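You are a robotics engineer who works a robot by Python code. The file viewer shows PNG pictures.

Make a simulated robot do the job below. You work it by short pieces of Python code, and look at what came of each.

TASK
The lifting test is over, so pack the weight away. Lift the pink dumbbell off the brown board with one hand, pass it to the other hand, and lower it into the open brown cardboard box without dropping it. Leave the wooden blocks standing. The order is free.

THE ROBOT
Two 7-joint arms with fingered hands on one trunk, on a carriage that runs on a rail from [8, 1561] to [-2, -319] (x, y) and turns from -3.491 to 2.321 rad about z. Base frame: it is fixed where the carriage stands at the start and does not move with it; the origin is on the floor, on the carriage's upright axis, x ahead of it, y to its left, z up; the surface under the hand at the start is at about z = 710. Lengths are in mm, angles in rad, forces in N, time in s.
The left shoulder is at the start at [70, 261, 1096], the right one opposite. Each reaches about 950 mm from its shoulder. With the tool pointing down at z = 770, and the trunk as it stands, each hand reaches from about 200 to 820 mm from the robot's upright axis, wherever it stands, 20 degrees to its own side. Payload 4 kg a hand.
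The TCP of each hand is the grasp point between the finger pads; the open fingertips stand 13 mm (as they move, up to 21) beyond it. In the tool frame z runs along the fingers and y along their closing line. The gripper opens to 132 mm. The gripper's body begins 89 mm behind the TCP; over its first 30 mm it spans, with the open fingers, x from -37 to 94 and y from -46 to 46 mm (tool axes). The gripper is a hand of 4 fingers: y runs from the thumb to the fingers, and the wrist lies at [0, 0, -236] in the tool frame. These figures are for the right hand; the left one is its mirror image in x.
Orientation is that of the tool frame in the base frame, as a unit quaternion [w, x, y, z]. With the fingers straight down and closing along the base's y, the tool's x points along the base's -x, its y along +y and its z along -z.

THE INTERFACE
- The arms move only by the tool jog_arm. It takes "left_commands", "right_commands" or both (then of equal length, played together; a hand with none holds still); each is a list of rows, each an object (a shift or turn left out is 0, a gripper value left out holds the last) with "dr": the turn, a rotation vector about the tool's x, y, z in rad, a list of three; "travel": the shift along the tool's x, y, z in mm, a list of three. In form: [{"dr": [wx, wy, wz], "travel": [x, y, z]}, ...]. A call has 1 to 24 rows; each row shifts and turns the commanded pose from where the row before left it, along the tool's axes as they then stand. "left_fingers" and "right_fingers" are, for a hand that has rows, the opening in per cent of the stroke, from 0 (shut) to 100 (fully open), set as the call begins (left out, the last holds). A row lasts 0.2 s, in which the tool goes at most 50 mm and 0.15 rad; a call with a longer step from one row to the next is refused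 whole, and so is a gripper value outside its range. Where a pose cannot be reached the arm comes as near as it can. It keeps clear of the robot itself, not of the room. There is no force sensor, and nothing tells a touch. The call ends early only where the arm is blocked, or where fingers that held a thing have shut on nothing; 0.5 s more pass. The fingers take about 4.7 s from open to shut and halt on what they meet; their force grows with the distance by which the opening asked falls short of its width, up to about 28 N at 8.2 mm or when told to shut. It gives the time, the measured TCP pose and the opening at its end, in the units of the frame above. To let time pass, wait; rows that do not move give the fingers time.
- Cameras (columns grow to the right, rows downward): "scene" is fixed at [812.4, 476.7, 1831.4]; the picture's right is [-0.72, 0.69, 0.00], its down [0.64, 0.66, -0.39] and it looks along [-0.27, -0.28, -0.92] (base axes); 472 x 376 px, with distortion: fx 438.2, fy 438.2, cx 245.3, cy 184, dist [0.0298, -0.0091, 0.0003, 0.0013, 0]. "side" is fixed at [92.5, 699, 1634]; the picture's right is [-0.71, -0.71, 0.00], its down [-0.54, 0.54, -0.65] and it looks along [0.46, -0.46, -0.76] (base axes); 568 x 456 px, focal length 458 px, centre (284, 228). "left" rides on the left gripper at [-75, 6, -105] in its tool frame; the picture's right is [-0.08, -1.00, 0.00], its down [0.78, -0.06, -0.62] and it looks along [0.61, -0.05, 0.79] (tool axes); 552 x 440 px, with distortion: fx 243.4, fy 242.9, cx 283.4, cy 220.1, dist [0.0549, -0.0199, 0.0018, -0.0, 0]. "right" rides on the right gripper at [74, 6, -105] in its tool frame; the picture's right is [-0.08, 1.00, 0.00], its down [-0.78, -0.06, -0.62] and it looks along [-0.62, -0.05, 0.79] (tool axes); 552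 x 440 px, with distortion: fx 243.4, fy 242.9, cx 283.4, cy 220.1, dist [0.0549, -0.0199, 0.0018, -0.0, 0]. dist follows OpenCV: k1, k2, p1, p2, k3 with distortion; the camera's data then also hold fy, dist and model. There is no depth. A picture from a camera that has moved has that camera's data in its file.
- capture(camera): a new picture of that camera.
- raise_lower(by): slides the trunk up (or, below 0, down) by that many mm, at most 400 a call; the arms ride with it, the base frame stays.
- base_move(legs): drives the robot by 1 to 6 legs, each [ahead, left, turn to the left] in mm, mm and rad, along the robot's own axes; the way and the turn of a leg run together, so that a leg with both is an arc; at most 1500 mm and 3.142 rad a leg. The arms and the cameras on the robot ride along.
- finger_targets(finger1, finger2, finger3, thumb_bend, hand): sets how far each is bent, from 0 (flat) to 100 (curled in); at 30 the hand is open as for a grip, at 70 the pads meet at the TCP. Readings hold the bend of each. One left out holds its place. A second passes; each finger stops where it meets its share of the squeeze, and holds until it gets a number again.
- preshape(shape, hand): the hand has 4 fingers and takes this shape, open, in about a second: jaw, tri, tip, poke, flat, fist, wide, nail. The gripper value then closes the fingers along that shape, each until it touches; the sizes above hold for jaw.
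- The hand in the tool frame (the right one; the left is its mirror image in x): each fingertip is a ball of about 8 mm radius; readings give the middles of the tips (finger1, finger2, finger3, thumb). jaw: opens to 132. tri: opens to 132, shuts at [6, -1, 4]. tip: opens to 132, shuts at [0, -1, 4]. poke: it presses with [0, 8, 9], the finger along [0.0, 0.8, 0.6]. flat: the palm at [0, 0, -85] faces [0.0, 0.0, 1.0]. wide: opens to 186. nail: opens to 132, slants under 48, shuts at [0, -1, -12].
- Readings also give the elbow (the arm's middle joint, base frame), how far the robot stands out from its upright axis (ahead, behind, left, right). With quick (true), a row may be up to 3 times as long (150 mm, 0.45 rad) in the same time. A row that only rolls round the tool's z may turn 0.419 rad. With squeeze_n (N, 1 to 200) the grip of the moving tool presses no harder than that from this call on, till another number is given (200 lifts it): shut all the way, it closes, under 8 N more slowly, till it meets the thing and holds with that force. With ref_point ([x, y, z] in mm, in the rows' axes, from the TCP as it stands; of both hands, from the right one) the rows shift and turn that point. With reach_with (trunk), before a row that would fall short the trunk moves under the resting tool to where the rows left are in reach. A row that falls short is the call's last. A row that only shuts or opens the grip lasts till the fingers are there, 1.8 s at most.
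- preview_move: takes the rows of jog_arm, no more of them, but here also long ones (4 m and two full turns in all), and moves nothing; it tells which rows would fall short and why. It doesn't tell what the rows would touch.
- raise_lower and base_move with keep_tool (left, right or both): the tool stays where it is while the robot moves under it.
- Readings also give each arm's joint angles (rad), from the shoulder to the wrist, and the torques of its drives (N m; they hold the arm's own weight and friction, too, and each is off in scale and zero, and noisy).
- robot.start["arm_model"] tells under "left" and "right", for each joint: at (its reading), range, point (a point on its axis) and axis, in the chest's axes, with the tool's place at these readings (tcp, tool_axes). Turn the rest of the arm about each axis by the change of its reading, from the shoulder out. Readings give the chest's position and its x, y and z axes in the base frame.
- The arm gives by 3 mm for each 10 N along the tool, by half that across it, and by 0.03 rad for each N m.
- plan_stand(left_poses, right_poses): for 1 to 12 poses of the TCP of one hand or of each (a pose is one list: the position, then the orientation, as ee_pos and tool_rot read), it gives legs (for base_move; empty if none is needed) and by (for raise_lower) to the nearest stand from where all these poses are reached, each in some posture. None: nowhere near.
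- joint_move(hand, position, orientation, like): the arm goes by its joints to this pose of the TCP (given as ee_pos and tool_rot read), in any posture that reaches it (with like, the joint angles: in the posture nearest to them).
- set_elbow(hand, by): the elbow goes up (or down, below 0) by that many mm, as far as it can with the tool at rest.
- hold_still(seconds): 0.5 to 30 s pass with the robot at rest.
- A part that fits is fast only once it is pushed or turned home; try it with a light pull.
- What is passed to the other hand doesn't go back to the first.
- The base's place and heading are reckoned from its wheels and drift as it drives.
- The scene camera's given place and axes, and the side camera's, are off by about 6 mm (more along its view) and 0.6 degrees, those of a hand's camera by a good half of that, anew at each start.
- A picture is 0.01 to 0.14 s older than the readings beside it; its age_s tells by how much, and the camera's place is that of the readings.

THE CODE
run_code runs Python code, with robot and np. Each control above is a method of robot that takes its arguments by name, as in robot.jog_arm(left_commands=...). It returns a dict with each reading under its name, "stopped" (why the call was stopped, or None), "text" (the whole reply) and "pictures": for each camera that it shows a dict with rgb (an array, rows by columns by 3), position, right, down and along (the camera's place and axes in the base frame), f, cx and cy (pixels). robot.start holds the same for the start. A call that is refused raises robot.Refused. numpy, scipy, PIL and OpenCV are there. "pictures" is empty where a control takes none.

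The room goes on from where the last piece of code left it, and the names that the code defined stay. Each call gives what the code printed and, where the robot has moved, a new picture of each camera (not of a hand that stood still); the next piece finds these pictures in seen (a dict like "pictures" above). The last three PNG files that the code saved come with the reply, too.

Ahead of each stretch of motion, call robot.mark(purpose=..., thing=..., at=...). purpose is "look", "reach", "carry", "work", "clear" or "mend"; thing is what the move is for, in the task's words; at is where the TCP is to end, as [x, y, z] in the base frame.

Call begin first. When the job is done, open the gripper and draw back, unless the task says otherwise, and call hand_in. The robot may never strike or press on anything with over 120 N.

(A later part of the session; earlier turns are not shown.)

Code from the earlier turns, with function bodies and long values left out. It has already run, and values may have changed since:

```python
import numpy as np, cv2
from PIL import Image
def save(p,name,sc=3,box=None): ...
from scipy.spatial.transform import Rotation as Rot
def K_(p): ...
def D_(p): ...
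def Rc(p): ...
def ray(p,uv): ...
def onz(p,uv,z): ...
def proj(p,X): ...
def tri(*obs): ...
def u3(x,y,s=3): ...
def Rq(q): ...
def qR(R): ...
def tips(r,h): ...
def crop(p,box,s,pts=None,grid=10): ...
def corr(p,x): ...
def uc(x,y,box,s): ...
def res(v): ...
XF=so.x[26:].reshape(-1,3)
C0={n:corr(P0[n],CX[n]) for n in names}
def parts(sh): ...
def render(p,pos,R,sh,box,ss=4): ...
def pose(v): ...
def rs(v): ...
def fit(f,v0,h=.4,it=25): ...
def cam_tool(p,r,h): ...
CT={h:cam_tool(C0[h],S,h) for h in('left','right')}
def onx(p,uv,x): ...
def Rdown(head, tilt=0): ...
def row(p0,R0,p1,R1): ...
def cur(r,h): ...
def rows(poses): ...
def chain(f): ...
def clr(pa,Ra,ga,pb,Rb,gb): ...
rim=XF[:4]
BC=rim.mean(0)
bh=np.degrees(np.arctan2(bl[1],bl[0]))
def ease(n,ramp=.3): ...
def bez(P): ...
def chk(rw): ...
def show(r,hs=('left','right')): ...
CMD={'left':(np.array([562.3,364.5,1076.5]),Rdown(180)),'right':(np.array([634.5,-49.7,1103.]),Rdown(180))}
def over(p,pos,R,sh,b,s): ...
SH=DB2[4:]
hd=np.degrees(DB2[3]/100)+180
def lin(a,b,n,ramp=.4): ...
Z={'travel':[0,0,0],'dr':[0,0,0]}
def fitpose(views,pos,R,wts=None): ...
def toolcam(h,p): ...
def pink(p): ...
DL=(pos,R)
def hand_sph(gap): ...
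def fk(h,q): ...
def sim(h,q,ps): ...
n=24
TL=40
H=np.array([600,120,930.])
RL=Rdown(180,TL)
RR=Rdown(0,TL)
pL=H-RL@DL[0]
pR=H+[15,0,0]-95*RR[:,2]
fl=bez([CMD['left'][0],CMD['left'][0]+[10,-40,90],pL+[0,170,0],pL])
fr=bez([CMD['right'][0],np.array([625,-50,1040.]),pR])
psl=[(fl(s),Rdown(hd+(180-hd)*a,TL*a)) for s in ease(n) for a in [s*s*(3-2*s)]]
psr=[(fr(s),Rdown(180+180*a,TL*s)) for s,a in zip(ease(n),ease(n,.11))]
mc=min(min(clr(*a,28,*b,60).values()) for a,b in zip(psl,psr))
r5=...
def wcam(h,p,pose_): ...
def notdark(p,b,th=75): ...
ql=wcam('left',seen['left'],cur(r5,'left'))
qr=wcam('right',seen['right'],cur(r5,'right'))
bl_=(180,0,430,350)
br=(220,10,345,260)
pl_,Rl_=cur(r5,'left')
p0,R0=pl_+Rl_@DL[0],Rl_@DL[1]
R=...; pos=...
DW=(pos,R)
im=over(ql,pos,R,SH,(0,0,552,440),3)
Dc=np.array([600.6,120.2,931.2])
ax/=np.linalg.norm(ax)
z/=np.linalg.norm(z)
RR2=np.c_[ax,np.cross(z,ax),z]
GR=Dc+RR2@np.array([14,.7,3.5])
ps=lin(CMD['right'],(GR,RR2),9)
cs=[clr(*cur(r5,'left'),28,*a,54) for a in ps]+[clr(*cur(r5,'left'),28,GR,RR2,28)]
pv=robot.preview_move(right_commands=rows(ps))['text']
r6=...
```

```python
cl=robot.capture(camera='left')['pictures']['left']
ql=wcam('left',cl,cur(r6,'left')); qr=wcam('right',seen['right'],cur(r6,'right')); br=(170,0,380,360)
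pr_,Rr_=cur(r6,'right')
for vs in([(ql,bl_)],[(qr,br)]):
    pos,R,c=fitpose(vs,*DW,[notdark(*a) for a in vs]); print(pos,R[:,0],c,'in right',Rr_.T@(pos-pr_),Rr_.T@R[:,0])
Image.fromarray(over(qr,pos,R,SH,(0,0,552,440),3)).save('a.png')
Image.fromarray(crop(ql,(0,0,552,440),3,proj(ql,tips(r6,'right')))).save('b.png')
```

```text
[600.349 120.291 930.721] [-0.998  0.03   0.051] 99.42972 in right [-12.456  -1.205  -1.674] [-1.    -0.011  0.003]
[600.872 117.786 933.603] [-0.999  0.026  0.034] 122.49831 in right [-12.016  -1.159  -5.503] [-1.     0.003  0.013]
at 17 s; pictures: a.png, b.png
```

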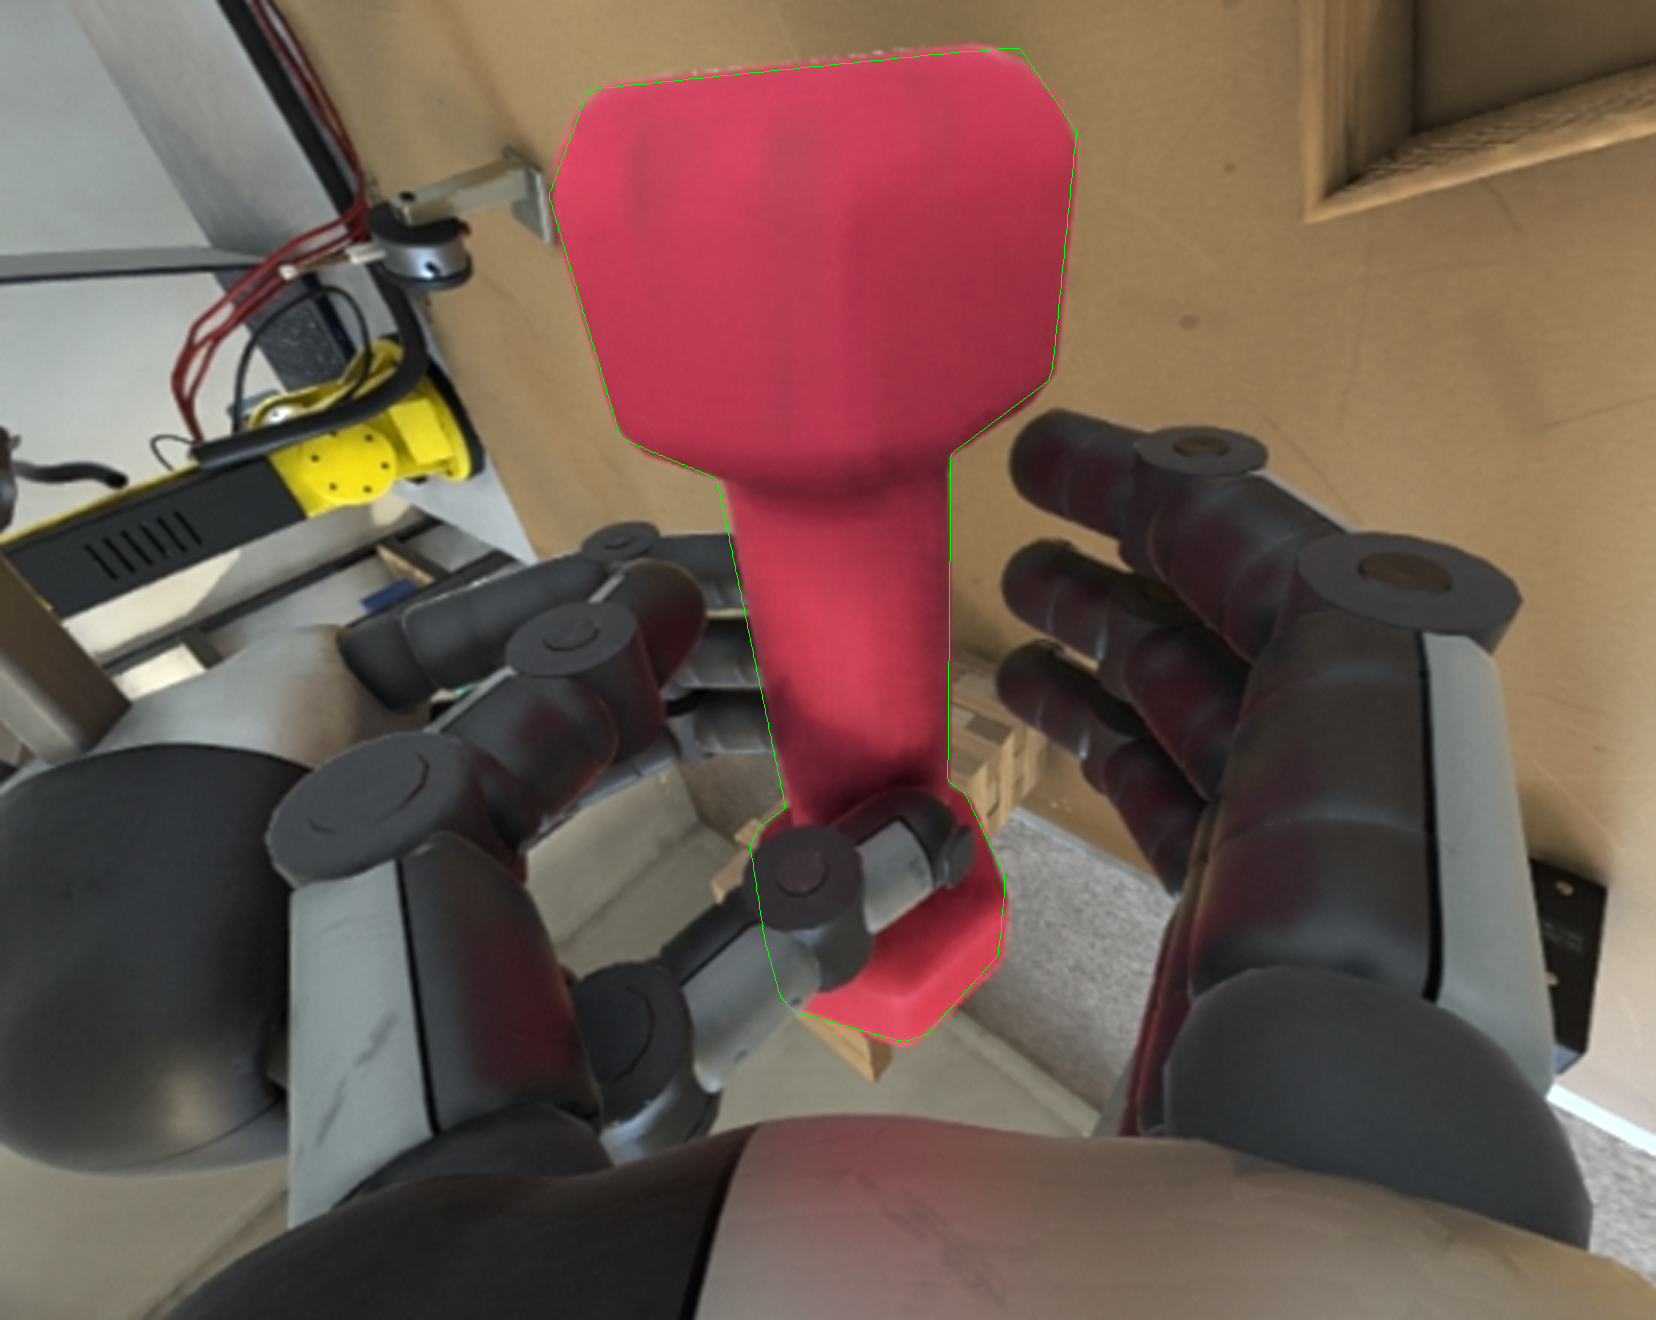

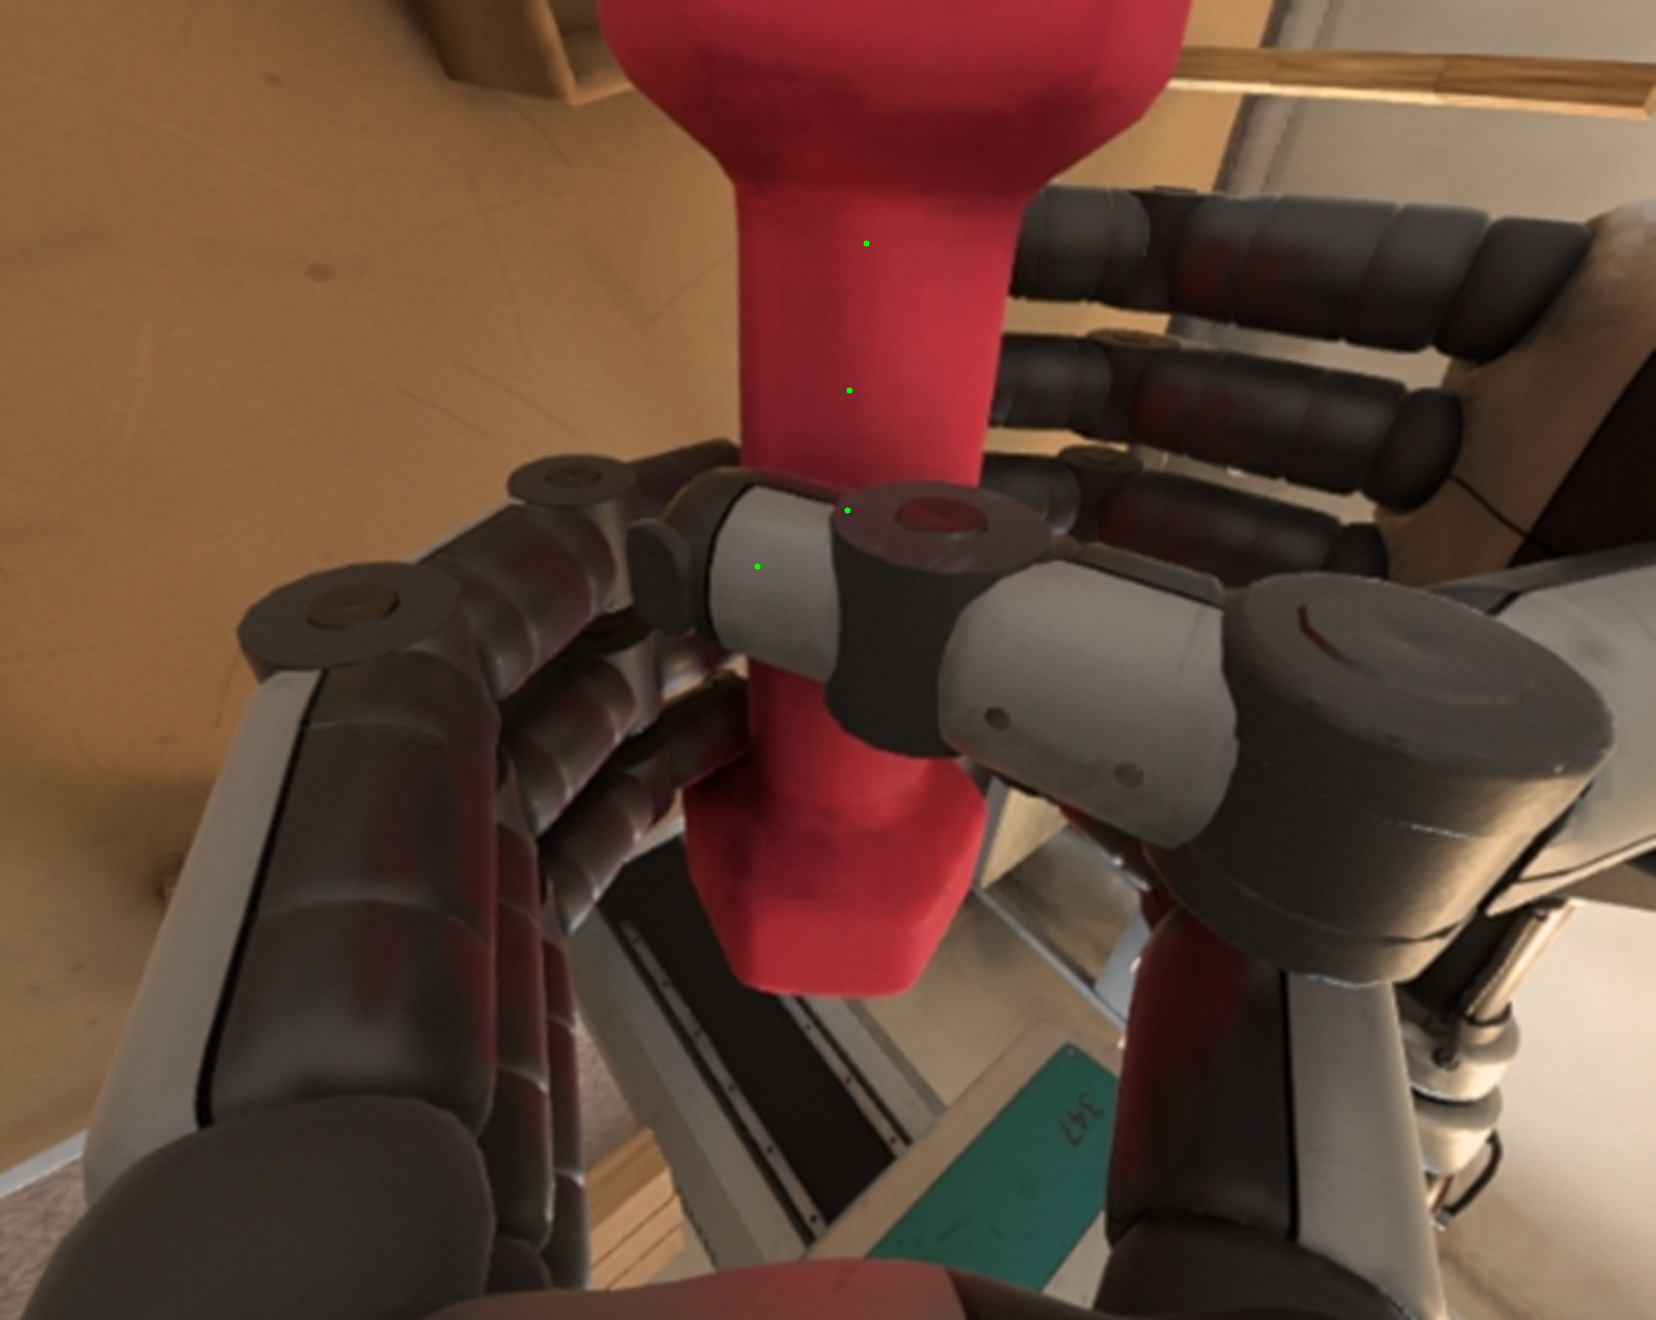

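```python
r7=robot.jog_arm(right_commands=[Z],right_fingers=0); show(r7)
cl=robot.capture(camera='left')['pictures']['left']; save(cl,'b.png',2)
```

```text
stopped None t 19.2 chest [2.0, -0.5, 1094.8]
left [580.8 119.4 930.9] err [-0.011 -0.892  1.037] rot err [-0.    -0.004  0.001]
   grip_width 27.7
   bend [62.0, 62.0, 62.0, 61.0]
   fingertips [[-22.7, 22.7, 4.5], [0.1, 22.0, 5.4], [23.0, 21.1, 5.0], [0.1, -22.7, 3.1]]
   joint angles [1.504, 0.808, -1.511, 1.538, -1.063, 1.134, -0.965]
   joint torques [26.89, 2.35, 13.47, -1.14, 2.37, -0.72, -0.26]
   elbow [350.2, 511.6, 1077.5]
right [615.2 120.8 928.2] err [ 0.74  -0.809  0.827] rot err [-0.001  0.002 -0.005]
   grip_width 27.5
   bend [63.0, 63.0, 62.0, 62.0]
   fingertips [[23.0, 20.0, 5.1], [0.2, 21.4, 4.3], [-22.6, 20.7, 5.0], [-0.2, -22.3, 3.3]]
   joint angles [1.414, 0.19, -1.319, 1.127, -1.339, 1.173, -0.698]
   joint torques [24.32, -2.28, 7.24, 0.21, 1.18, -0.57, -0.37]
   elbow [439.1, -300.9, 1041.8]
at 19 s; pictures: scene, right, side, b.png
```

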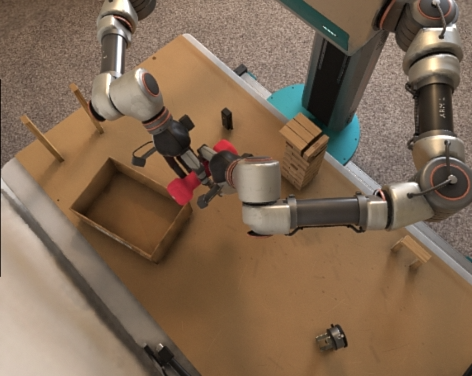

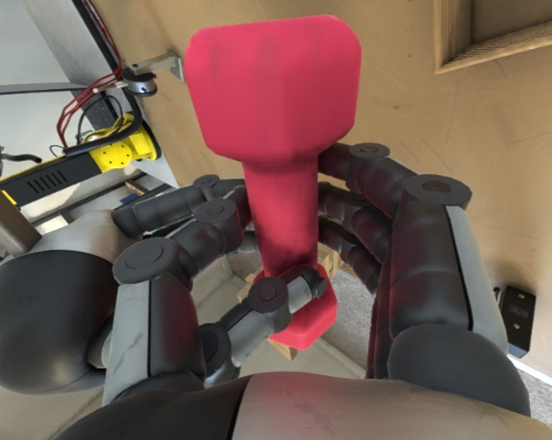

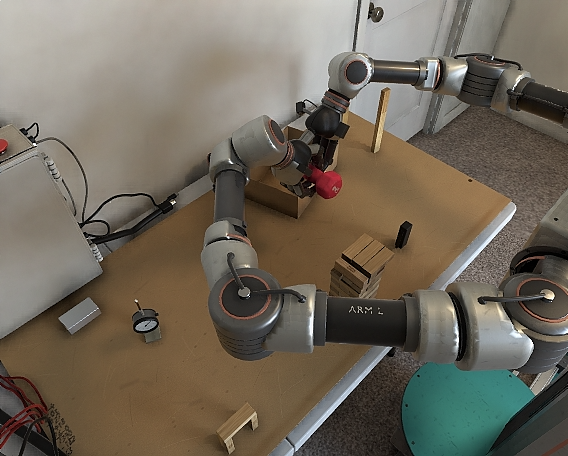

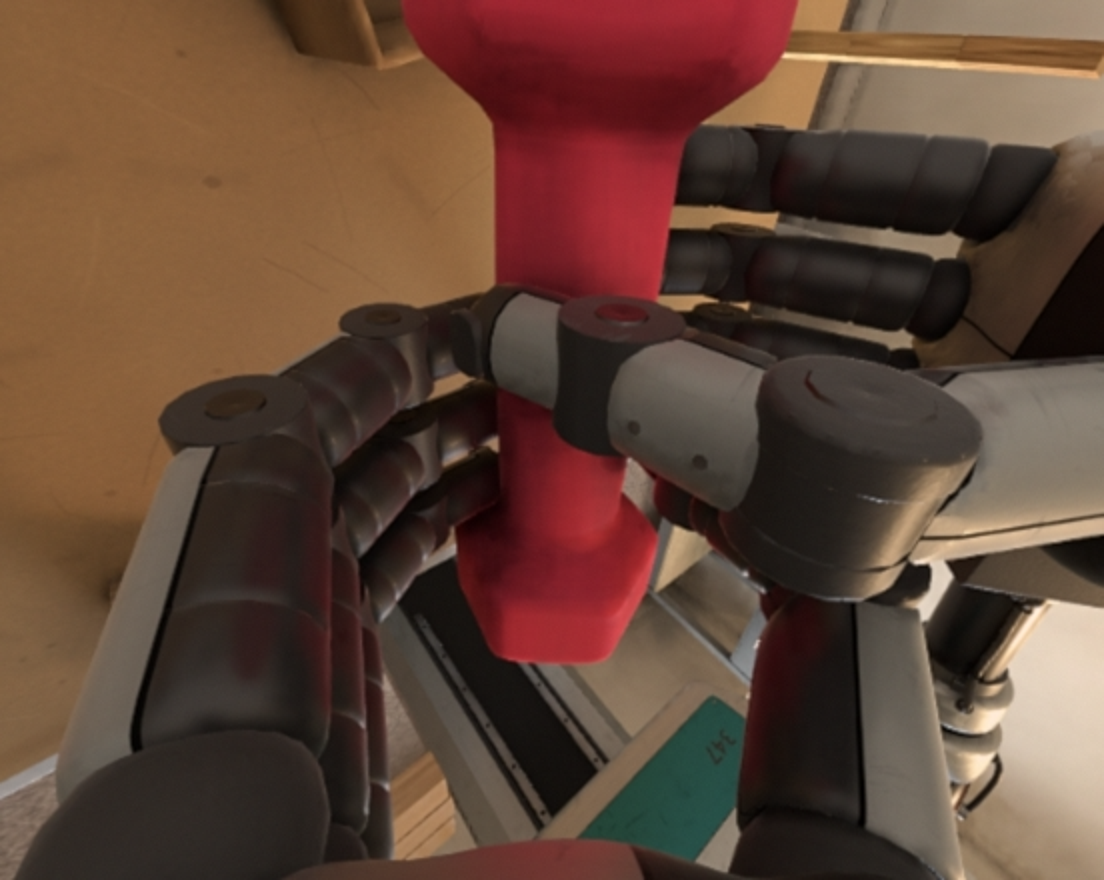

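```python
p0,RLc=CMD['left']; end=p0-190*RLc[:,2]+[0,40,-20]
f=bez([p0,p0-70*RLc[:,2],p0-140*RLc[:,2],end]); ps=[(f(s),RLc) for s in ease(12,.45)]
cs=[clr(*a,53,*cur(r7,'right'),28) for a in ps]; print(end,{k:round(float(min(c[k] for c in cs)),1) for k in cs[0]})
pv=robot.preview_move(left_commands=rows(ps))['text']; print(pv)
if pv.startswith('every row'):
    robot.mark(purpose='clear',thing='pink dumbbell',at=[float(a) for a in end])
    r8=robot.jog_arm(left_commands=[Z],left_fingers=40); show(r8)
    if r8['stopped'] is None and r8['left_grip_width']>48 and 22<r8['right_grip_width']<33:
        r9=robot.jog_arm(left_commands=rows(ps)); CMD['left']=ps[-1]; show(r9)
```

```text
[ 580.811  282.422 1055.411] {'ff': 21.2, 'tt': 11.7, 'ft': 11.3, 'tf': 13.5, 'tp': 11.1, 'pt': 17.6, 'pp': 49.3}
every row is in reach
left fingertips at the last pose, as now bent (base frame): [[604.0, 296.0, 1038.0], [581.0, 296.0, 1038.0], [558.0, 296.0, 1038.0], [581.0, 263.0, 1068.0]]
stopped None t 21.5 chest [1.9, -0.5, 1094.8]
left [581.1 120.2 930.7] err [ 0.289 -0.092  0.837] rot err [-0.    -0.003 -0.001]
   grip_width 52.8
   bend [54.0, 54.0, 54.0, 54.0]
   fingertips [[-23.0, 35.0, 4.5], [0.3, 34.7, 4.5], [23.6, 34.5, 5.6], [-0.8, -36.4, 4.6]]
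   joint angles [1.501, 0.812, -1.511, 1.543, -1.065, 1.133, -0.963]
   joint torques [22.29, 1.63, 9.84, -0.14, 1.33, -0.22, -0.19]
   elbow [350.5, 509.5, 1078.6]
right [615.1 121.3 926.4] err [ 0.64  -0.309 -0.973] rot err [ 0.002  0.003 -0.007]
   grip_width 26.9
   bend [62.0, 62.0, 61.0, 62.0]
   fingertips [[22.8, 20.1, 5.2], [0.2, 21.4, 4.3], [-23.6, 22.1, 5.3], [-0.6, -21.2, 2.8]]
   joint angles [1.41, 0.192, -1.321, 1.131, -1.342, 1.168, -0.7]
   joint torques [27.9, -3.03, 11.66, 1.03, 2.47, -1.71, -0.19]
   elbow [437.5, -303.1, 1043.8]
stopped None t 24.2 chest [2.2, 1.6, 1096.5]
left [ 580.1  282.6 1055.2] err [-0.711  0.178 -0.211] rot err [-0.002 -0.003 -0.001]
   grip_width 52.8
   bend [54.0, 54.0, 54.0, 54.0]
   fingertips [[-23.0, 35.0, 4.5], [0.3, 34.7, 4.5], [23.6, 34.5, 5.6], [-0.8, -36.4, 4.6]]
   joint angles [1.682, 1.012, -1.445, 1.356, -0.911, 1.527, -1.159]
   joint torques [20.63, -0.35, 9.19, -0.66, 1.39, 0.04, -0.17]
   elbow [293.0, 562.5, 1123.7]
right [615.1 121.3 926.3] err [ 0.64  -0.309 -1.073] rot err [ 0.002  0.003 -0.007]
   grip_width 26.9
   bend [62.0, 62.0, 62.0, 62.0]
   fingertips [[22.8, 20.1, 5.2], [0.2, 21.4, 4.3], [-23.6, 22.1, 5.3], [-0.6, -21.2, 2.8]]
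   joint angles [1.41, 0.192, -1.321, 1.131, -1.342, 1.166, -0.702]
   joint torques [27.43, -2.93, 11.75, 1.77, 2.4, -1.66, -0.31]
   elbow [435.4, -304.2, 1042.8]
at 24 s; pictures: scene, left, side
```

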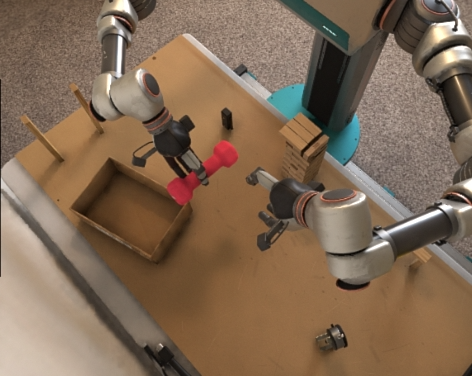

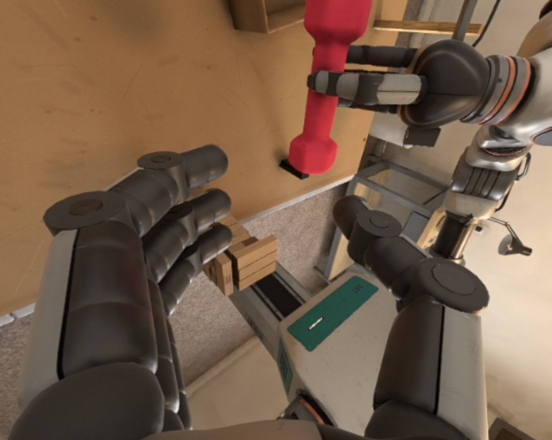

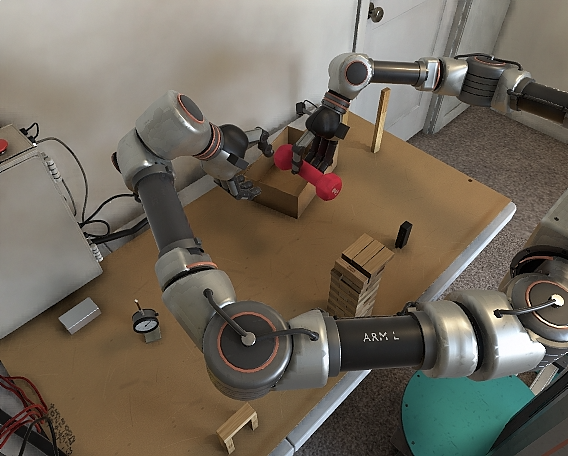

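```python
cr=robot.capture(camera='right')['pictures']['right']; cl=robot.capture(camera='left')['pictures']['left']
pr_,Rr_=cur(r9,'right'); qr=wcam('right',cr,(pr_,Rr_)); ql=wcam('left',cl,cur(r9,'left')); bl2=(275,0,390,190)
for vs in([(ql,bl2)],[(qr,br)],[(ql,bl2),(qr,br)]):
    pos,R,c=fitpose(vs,*DW,[notdark(*a) for a in vs]); M=Rr_.T@R; print(pos,c,'in right',Rr_.T@(pos-pr_),M[:,0],'flat at',np.degrees(np.arctan2(M[1,2],M[2,2]))-60)
DR=(Rr_.T@(pos-pr_),M)
Image.fromarray(over(qr,pos,R,SH,(0,0,552,440),2)).save('a.png')
bu=np.array([np.cos(np.radians(bh)),np.sin(np.radians(bh)),0]); bv=np.array([bu[1],-bu[0],0])
def boxclr(p,R,gap,floor=718):
    A,l=hand_sph(gap)
    body=np.array([[x,y,z,6] for x in(-34,0,34,60,88) for y in(-40,40) for z in(-95,-110,-130,-160)])
    A=np.vstack([A,body]); D=np.vstack(parts(SH))@DR[1].T+DR[0]
    o=[]
    for X,rad in((p+A[:,:3]@R.T,A[:,3]),(p+D@R.T,0)):
        d=np.minimum(119-abs((X-BC)@bu),79-abs((X-BC)@bv)); dz=np.maximum(X[:,2]-797,0)
        w=np.where(dz>0,np.hypot(d,dz),d)-rad; o+=[w.min(),(X[:,2]-rad).min()-floor]
    return np.round(o,1)
for tl in(10,13,16,19):
    RP=Rdown(bh+180,tl); c=BC+8*bv+0*bu; c[2]=746; PP=c-RP@DR[0]
    ps=lin(CMD['right'],(PP+[0,0,100],RP),10)+[(PP,RP)]
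    q,e,w,er=sim('right',r9['right_joint angles'],ps)[-1]
    print(tl,PP,'hand wall/floor, db wall/floor',boxclr(PP,RP,27),boxclr(PP,RP,50),q,e.round(),w.round(),er)
    print(robot.preview_move(right_commands=rows(ps))['text'])
```

```text
[599.254 118.73  927.58 ] 32.67961 in right [-15.837   1.801  -2.303] [-0.999 -0.019  0.037] flat at 16.790480475804657
[602.691 117.083 930.666] 98.50122 in right [-12.505   0.929  -5.795] [-0.999  0.015  0.043] flat at 18.73142380558774
[602.602 117.99  929.741] 459.71393 in right [-12.571   0.836  -4.502] [-0.999  0.013  0.041] flat at 20.6398177247394
10 [771.713  -8.792 741.711] hand wall/floor, db wall/floor [15.5  7.2 32.2 -4.2] [11.6  5.1 32.2 -4.2] [ 1.392 -0.162 -1.589  0.244 -1.625  1.224  0.075] [ 430. -186. 1030.] [690.  13. 974.] 0.27594587797047593
right hand would fall short: row 11 (row 11: joint 4 at its end (1 is at the shoulder); short by 45.0 mm and 0.0 rad; another posture of the arm reaches the last pose; with reach_with the robot looks for a place from which the rows are in reach)
right fingertips at the last pose, as now bent (base frame): [[759.0, -36.0, 733.0], [753.0, -14.0, 733.0], [746.0, 8.0, 732.0], [792.0, -3.0, 743.0]]
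13 [771.927  -8.733 741.801] hand wall/floor, db wall/floor [18.2  6.3 32.2 -3.8] [14.8  3.6 32.2 -3.8] [ 1.392 -0.189 -1.607  0.137 -1.608  1.17   0.064] [ 424. -160. 1031.] [721. -23. 972.] 1.2358068307737328e-15
every row is in reach
right fingertips at the last pose, as now bent (base frame): [[759.0, -36.0, 733.0], [753.0, -14.0, 733.0], [746.0, 8.0, 732.0], [792.0, -3.0, 744.0]]
16 [772.136  -8.675 741.903] hand wall/floor, db wall/floor [21.2  5.5 32.2 -3.3] [15.8  2.1 32.2 -3.3] [ 1.397 -0.081 -1.62   0.37  -1.659  1.122  0.204] [ 433. -200. 1031.] [709. -26. 969.] 5.845575254711014e-16
every row is in reach
right fingertips at the last pose, as now bent (base frame): [[760.0, -36.0, 732.0], [754.0, -14.0, 732.0], [747.0, 8.0, 731.0], [792.0, -3.0, 745.0]]
19 [772.34   -8.618 742.015] hand wall/floor, db wall/floor [19.2  4.6 32.2 -2.7] [14.4  0.7 32.2 -2.7] [ 1.398 -0.019 -1.625  0.506 -1.707  1.076  0.294] [ 436. -223. 1031.] [698. -29. 966.] 6.39464942695774e-16
every row is in reach
right fingertips at the last pose, as now bent (base frame): [[761.0, -36.0, 731.0], [755.0, -14.0, 731.0], [748.0, 8.0, 729.0], [792.0, -3.0, 746.0]]
at 24 s; pictures: scene, side, a.png
```

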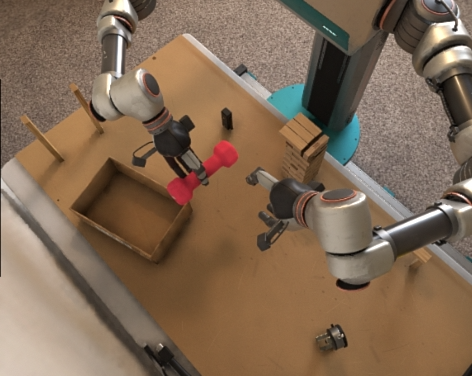

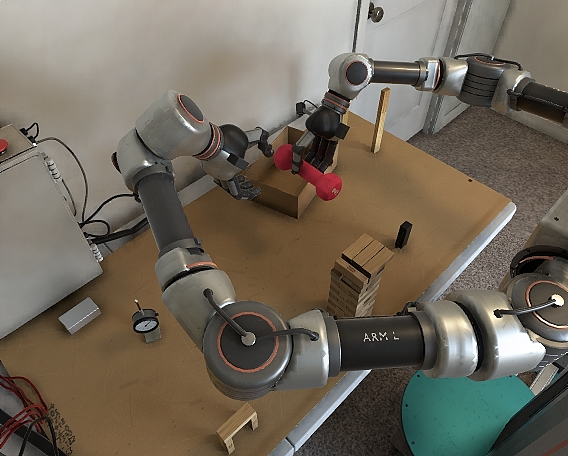

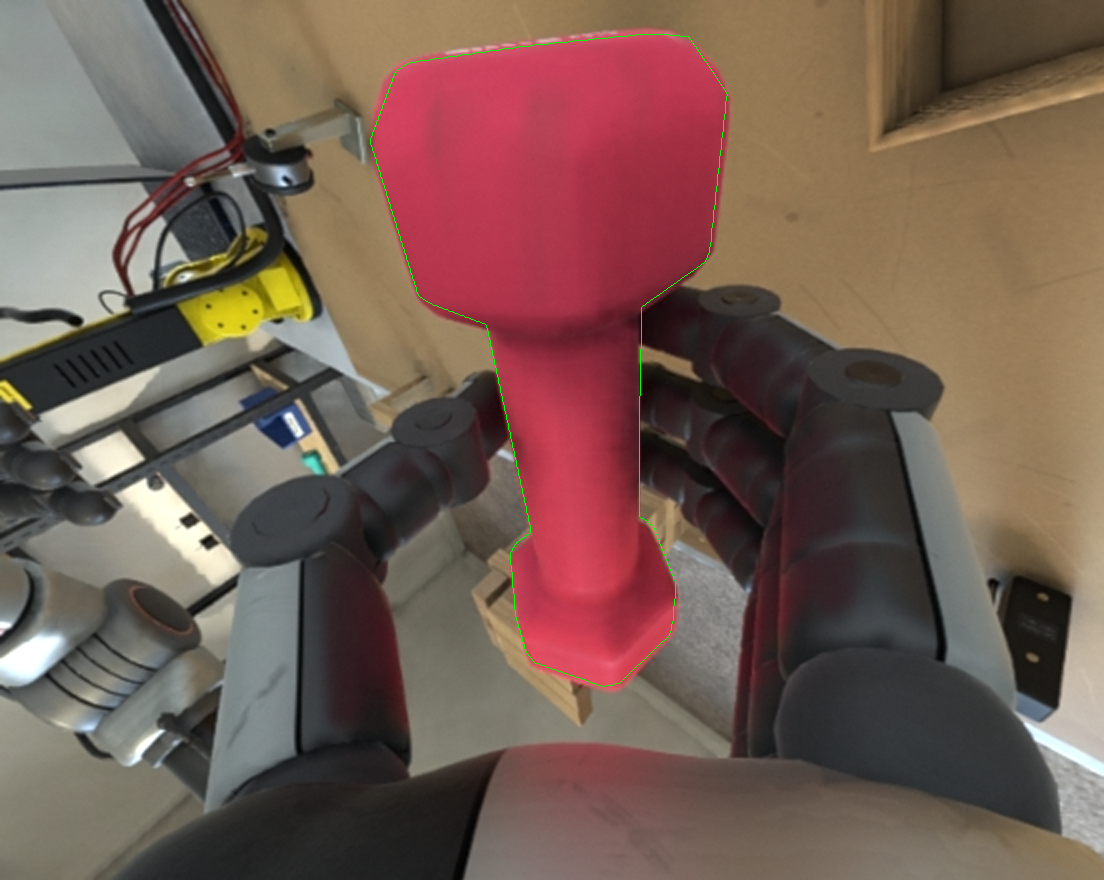

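```python
def zon(p,uv,xy):
    o,d=ray(p,uv); t=(np.array(xy)-o[:2])@d[:2]/(d[:2]@d[:2]); return (o+t*d)[2]
inn=lambda i:(rim[i]+2*np.sign((BC-rim[i])@bu)*bu+2*np.sign((BC-rim[i])@bv)*bv)[:2]
print('floor',zon(C0['right'],u3(1133,487),inn(2)),zon(C0['right'],u3(820,580),inn(3)),zon(C0['side'],u3(866,445),inn(3)),zon(C0['scene'],u3(353,517),inn(0)))
RP=Rdown(bh+180,18); a=RP@DR[1][:,0]; RP=Rot.from_rotvec(np.cross(a,bu)).as_matrix()@RP; print(RP@DR[1][:,0])
c=BC+7*bv+4*bu; c[2]=743.5; PP=c-RP@np.array([-13,.8,-4]); hov=PP+[0,0,14]
p0,R0=CMD['right']; f=bez([p0,p0+[70,-50,0],PP+[0,0,200],PP+[0,0,130],hov]); w=Rot.from_matrix(R0.T@RP).as_rotvec()
sm=lambda x:(lambda t:t*t*(3-2*t))(min(1,max(0,x)))
n=24; t=(np.arange(n)+.5)/n; vv=np.sin(np.pi/2*np.minimum(1,np.minimum(t/.22,(1-t)/.45))); ss=np.r_[0,np.cumsum(vv)/vv.sum()]
ps=[(f(s),R0@Rot.from_rotvec(w*sm(i/16)).as_matrix()) for i,s in enumerate(ss)]
print(PP,chk(rows(ps)))
def segd(a,b,x): 
    t=np.clip((x-a)@(b-a)/((b-a)@(b-a)),0,1); return np.linalg.norm(a+t*(b-a)-x)
for (q,e,w_,er),p in zip(sim('right',r9['right_joint angles'],ps),ps):
    x,Rx,pts,axs=fk('right',q); w1=pts[4]+axs[4]*((pts[5]-pts[4])@axs[4])
    print(p[0].round(),boxclr(*p,27),q.round(2),'forearm-stick',round(segd(pts[4],w1,XF[15])),round(segd(pts[4],w1,XF[14])))
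print(robot.preview_move(right_commands=rows(ps))['text'])
```

```text
floor 719.3837058607456 717.6975225988792 715.2095215351278 707.2322361579247
[-0.268  0.963 -0.   ]
[770.134  -5.353 739.388] (np.float64(18.077523683928625), np.float64(0.1220217023461874))
[614. 122. 927.] [105.7 183.3 103.9 182.4] [ 1.41  0.19 -1.32  1.12 -1.34  1.17 -0.7 ] forearm-stick 187 280
[617. 120. 927.] [105.3 183.2 103.5 182.3] [ 1.41  0.19 -1.32  1.12 -1.34  1.17 -0.69] forearm-stick 187 280
[623. 115. 927.] [104.6 183.3 103.  182. ] [ 1.42  0.2  -1.33  1.11 -1.35  1.17 -0.65] forearm-stick 187 279
[633. 108. 928.] [104.4 183.4 103.5 181.6] [ 1.44  0.2  -1.34  1.11 -1.36  1.16 -0.6 ] forearm-stick 188 277
[645.  99. 928.] [105.  183.7 105.4 181.2] [ 1.45  0.21 -1.35  1.09 -1.38  1.16 -0.52] forearm-stick 190 276
[659.  88. 928.] [106.  183.8 108.8 180.8] [ 1.47  0.22 -1.37  1.08 -1.41  1.16 -0.43] forearm-stick 193 275
[673.  77. 927.] [107.2 183.7 110.6 180.1] [ 1.5   0.22 -1.39  1.06 -1.43  1.16 -0.33] forearm-stick 197 276
[687.  65. 926.] [107.5 183.  112.  179. ] [ 1.52  0.21 -1.42  1.03 -1.46  1.16 -0.22] forearm-stick 203 277
[701.  54. 924.] [107.4 181.4 108.  177.2] [ 1.55  0.21 -1.44  1.   -1.49  1.17 -0.12] forearm-stick 208 279
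[715.  43. 920.] [106.3 178.3 103.8 174.1] [ 1.57  0.19 -1.47  0.96 -1.52  1.19 -0.02] forearm-stick 212 279
[728.  31. 915.] [103.6 173.2  99.2 169.3] [ 1.58  0.17 -1.49  0.91 -1.54  1.2   0.07] forearm-stick 214 279
[740.  21. 906.] [ 99.3 165.3  90.6 161.7] [ 1.59  0.14 -1.52  0.85 -1.56  1.22  0.15] forearm-stick 214 275
[750.  12. 894.] [ 92.7 154.1  78.7 151. ] [ 1.59  0.11 -1.54  0.79 -1.58  1.23  0.22] forearm-stick 212 270
[758.   6. 879.] [ 83.2 140.   65.1 137. ] [ 1.58  0.09 -1.56  0.73 -1.6   1.23  0.27] forearm-stick 207 264
[763.   1. 863.] [ 70.9 124.   51.9 121. ] [ 1.56  0.06 -1.58  0.67 -1.61  1.23  0.3 ] forearm-stick 200 256
[766.  -2. 845.] [ 59.  107.1  40.3 104.2] [ 1.54  0.04 -1.59  0.63 -1.63  1.22  0.33] forearm-stick 193 248
[768.  -4. 828.] [48.9 90.4 30.9 87.4] [ 1.52  0.03 -1.6   0.61 -1.63  1.2   0.33] forearm-stick 183 239
[769.  -5. 812.] [39.7 74.4 28.5 71.5] [ 1.5   0.02 -1.61  0.59 -1.64  1.18  0.32] forearm-stick 174 230
[770.  -5. 798.] [30.9 59.8 29.1 56.8] [ 1.48  0.02 -1.61  0.57 -1.64  1.16  0.31] forearm-stick 166 223
[770.  -5. 785.] [23.6 46.8 29.4 43.9] [ 1.46  0.01 -1.61  0.56 -1.65  1.14  0.3 ] forearm-stick 160 218
[770.  -5. 774.] [20.  35.8 29.5 32.9] [ 1.44  0.   -1.61  0.54 -1.65  1.12  0.29] forearm-stick 155 214
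[770.  -5. 765.] [19.5 27.  29.5 24.1] [ 1.43 -0.   -1.62  0.53 -1.65  1.11  0.28] forearm-stick 152 211
[770.  -5. 759.] [19.3 20.6 29.5 17.6] [ 1.42 -0.01 -1.62  0.52 -1.65  1.1   0.28] forearm-stick 150 210
[770.  -5. 755.] [19.2 16.6 29.5 13.7] [ 1.41 -0.01 -1.62  0.51 -1.65  1.1   0.27] forearm-stick 149 209
[770.  -5. 753.] [19.2 15.3 29.5 12.4] [ 1.41 -0.01 -1.62  0.51 -1.65  1.09  0.27] forearm-stick 148 208
every row is in reach
right fingertips at the last pose, as now bent (base frame): [[759.0, -32.0, 741.0], [752.0, -10.0, 742.0], [746.0, 12.0, 742.0], [791.0, 0.0, 757.0]]
at 24 s; pictures: scene, side
```

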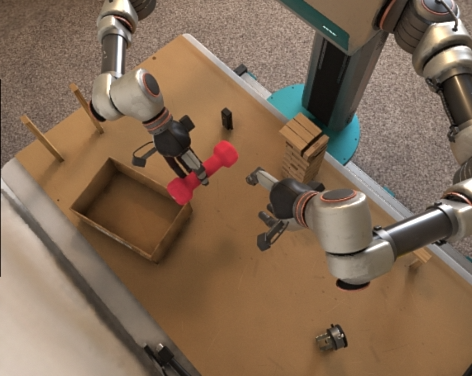

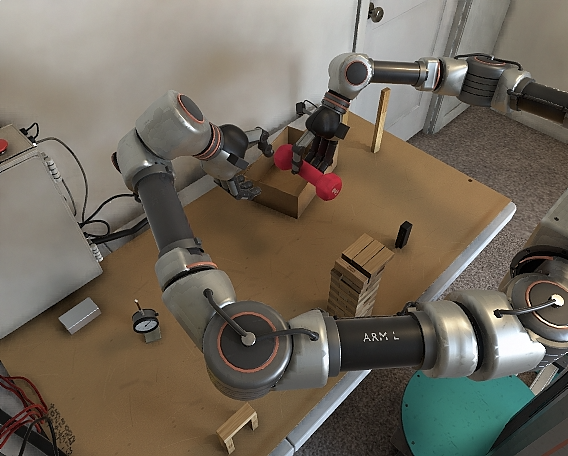

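```python
robot.mark(purpose='carry',thing='pink dumbbell',at=[float(a) for a in PP])
r10=robot.jog_arm(right_commands=rows(ps)); CMD['right']=ps[-1]; show(r10,['right'])
cr=r10['pictures']['right']; pr_,Rr_=cur(r10,'right'); qr=wcam('right',cr,(pr_,Rr_))
pos,R,c=fitpose([(qr,br)],pr_+Rr_@DR[0],Rr_@DR[1],[notdark(qr,br)]); M=Rr_.T@R; print(pos,R[:,0],c,'in right',Rr_.T@(pos-pr_),M[:,0],'flat at',np.degrees(np.arctan2(M[1,2],M[2,2]))-60)
im=over(qr,pos,R,SH,(0,0,552,440),2)
for u,v in proj(qr,[rim[1],rim[2],np.r_[inn(1),717],np.r_[inn(2),717]]): cv2.circle(im,(int(u*2+1),int(v*2+1)),3,(255,255,0),-1)
Image.fromarray(im).save('a.png')
```

```text
stopped None t 29.4 chest [2.4, 1.5, 1096.5]
right [770.6  -5.3 749.9] err [ 0.466  0.053 -3.488] rot err [0.001 0.    0.002]
   grip_width 26.8
   bend [63.0, 62.0, 62.0, 62.0]
   fingertips [[23.5, 20.0, 5.6], [0.2, 21.4, 4.3], [-22.4, 21.0, 5.6], [-0.6, -22.6, 2.7]]
   joint angles [1.408, -0.007, -1.614, 0.513, -1.662, 1.093, 0.278]
   joint torques [30.99, -2.76, 6.63, -0.62, 1.3, -1.44, -0.35]
   elbow [437.9, -224.8, 1035.7]
Traceback (most recent call last):
  File "code22", line 4, in <module>
    cr=r10['pictures']['right']; pr_,Rr_=cur(r10,'right'); qr=wcam('right',cr,(pr_,Rr_))
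       ~~~~~~~~~~~~~~~^^^^^^^^^
KeyError: 'right'
at 29 s; pictures: scene, right, side
```

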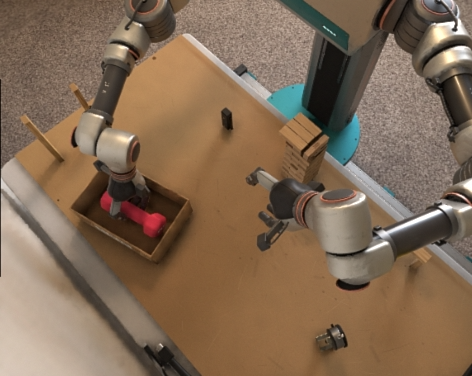

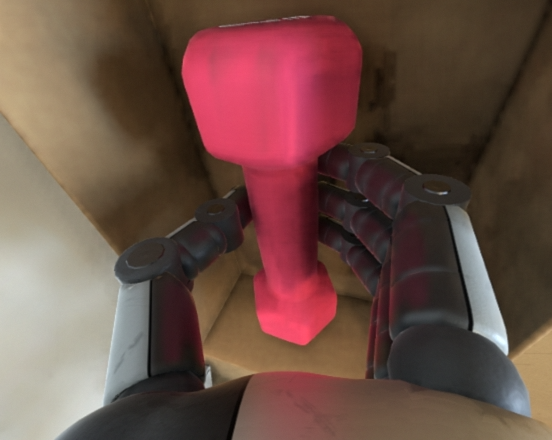

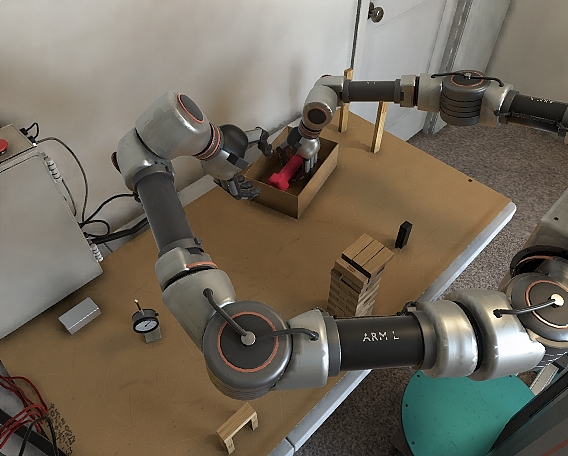

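```python
cr=seen['right']; pr_,Rr_=cur(r10,'right'); qr=wcam('right',cr,(pr_,Rr_))
pos,R,c=fitpose([(qr,br)],pr_+Rr_@DR[0],Rr_@DR[1],[notdark(qr,br)]); M=Rr_.T@R; print(pos,R[:,0],c,'in right',Rr_.T@(pos-pr_),M[:,0],'flat at',np.degrees(np.arctan2(M[1,2],M[2,2]))-60)
im=over(qr,pos,R,SH,(0,0,552,440),3); im=(255*(im/255.)**.6).astype(np.uint8)
for i in range(4):
    a,b=np.r_[inn(i),717],np.r_[inn((i+1)%4),717]
    for u,v in proj(qr,[a+(b-a)*t for t in np.linspace(0,1,12)]):
        if abs(u)<900 and abs(v)<900: cv2.circle(im,(int(u*3+1),int(v*3+1)),3,(255,255,0),-1)
Image.fromarray(im).save('a.png')
for r in (r5,r6,r7,r9,r10): print(r['right_ee_pos'],fk('right',r['right_joint angles'])[0],r['chest position'])
print(cr['position'],pr_+Rr_@[74,6,-105])
```

```text
[765.469   6.202 756.177] [-0.26   0.965 -0.007] 33.682728 in right [-12.715   0.012  -6.029] [-0.999  0.01   0.05 ] flat at 22.092070719959622
[615.7, 59.0, 1001.9] [ 615.181   58.01  1003.855] [1.8, -0.6, 1094.8]
[612.7, 120.2, 928.1] [613.035 121.417 930.154] [2.0, -0.5, 1094.8]
[615.2, 120.8, 928.2] [613.039 122.181 930.099] [2.0, -0.5, 1094.8]
[615.1, 121.3, 926.3] [612.965 122.311 927.513] [2.2, 1.6, 1096.5]
[770.6, -5.3, 749.9] [769.973  -6.207 752.505] [2.4, 1.5, 1096.5]
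[752.7 -90.8 844.8] [754.547 -90.863 844.548]
at 29 s; pictures: a.png
```

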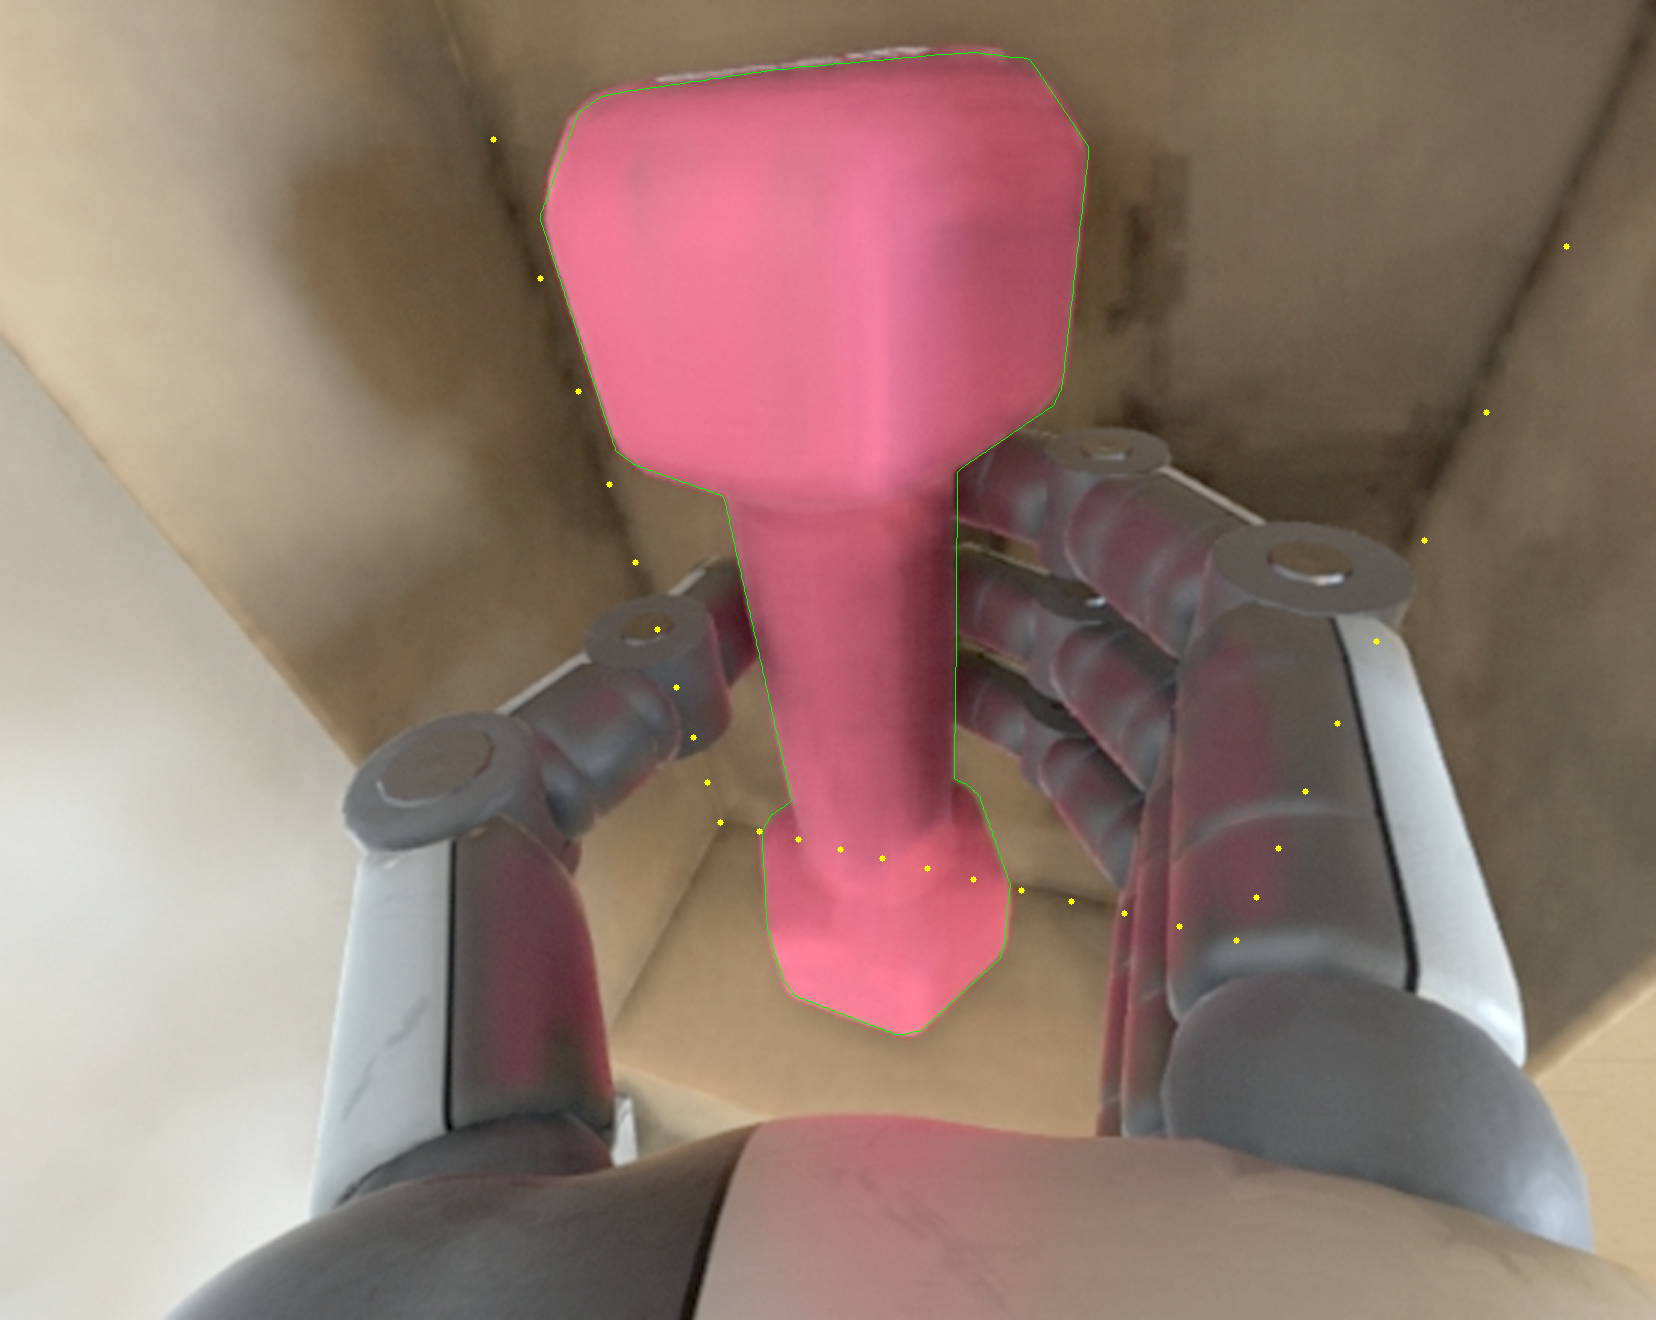

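```python
ps=lin(CMD['right'],(PP,RP),5)
r11=robot.jog_arm(right_commands=rows(ps)); CMD['right']=ps[-1]; show(r11,['right'])
```

```text
stopped None t 30.6 chest [2.2, 1.3, 1096.5]
right [770.6  -6.5 738.2] err [ 0.466 -1.147 -1.188] rot err [0.001 0.    0.002]
   grip_width 26.8
   bend [63.0, 62.0, 62.0, 62.0]
   fingertips [[23.5, 20.0, 5.6], [0.2, 21.4, 4.3], [-22.4, 21.0, 5.6], [-0.6, -22.6, 2.7]]
   joint angles [1.388, -0.019, -1.614, 0.483, -1.663, 1.075, 0.262]
   joint torques [29.25, -3.72, 5.82, 0.07, 1.31, -1.47, -0.31]
   elbow [433.6, -221.9, 1027.0]
at 31 s; pictures: scene, right, side
```

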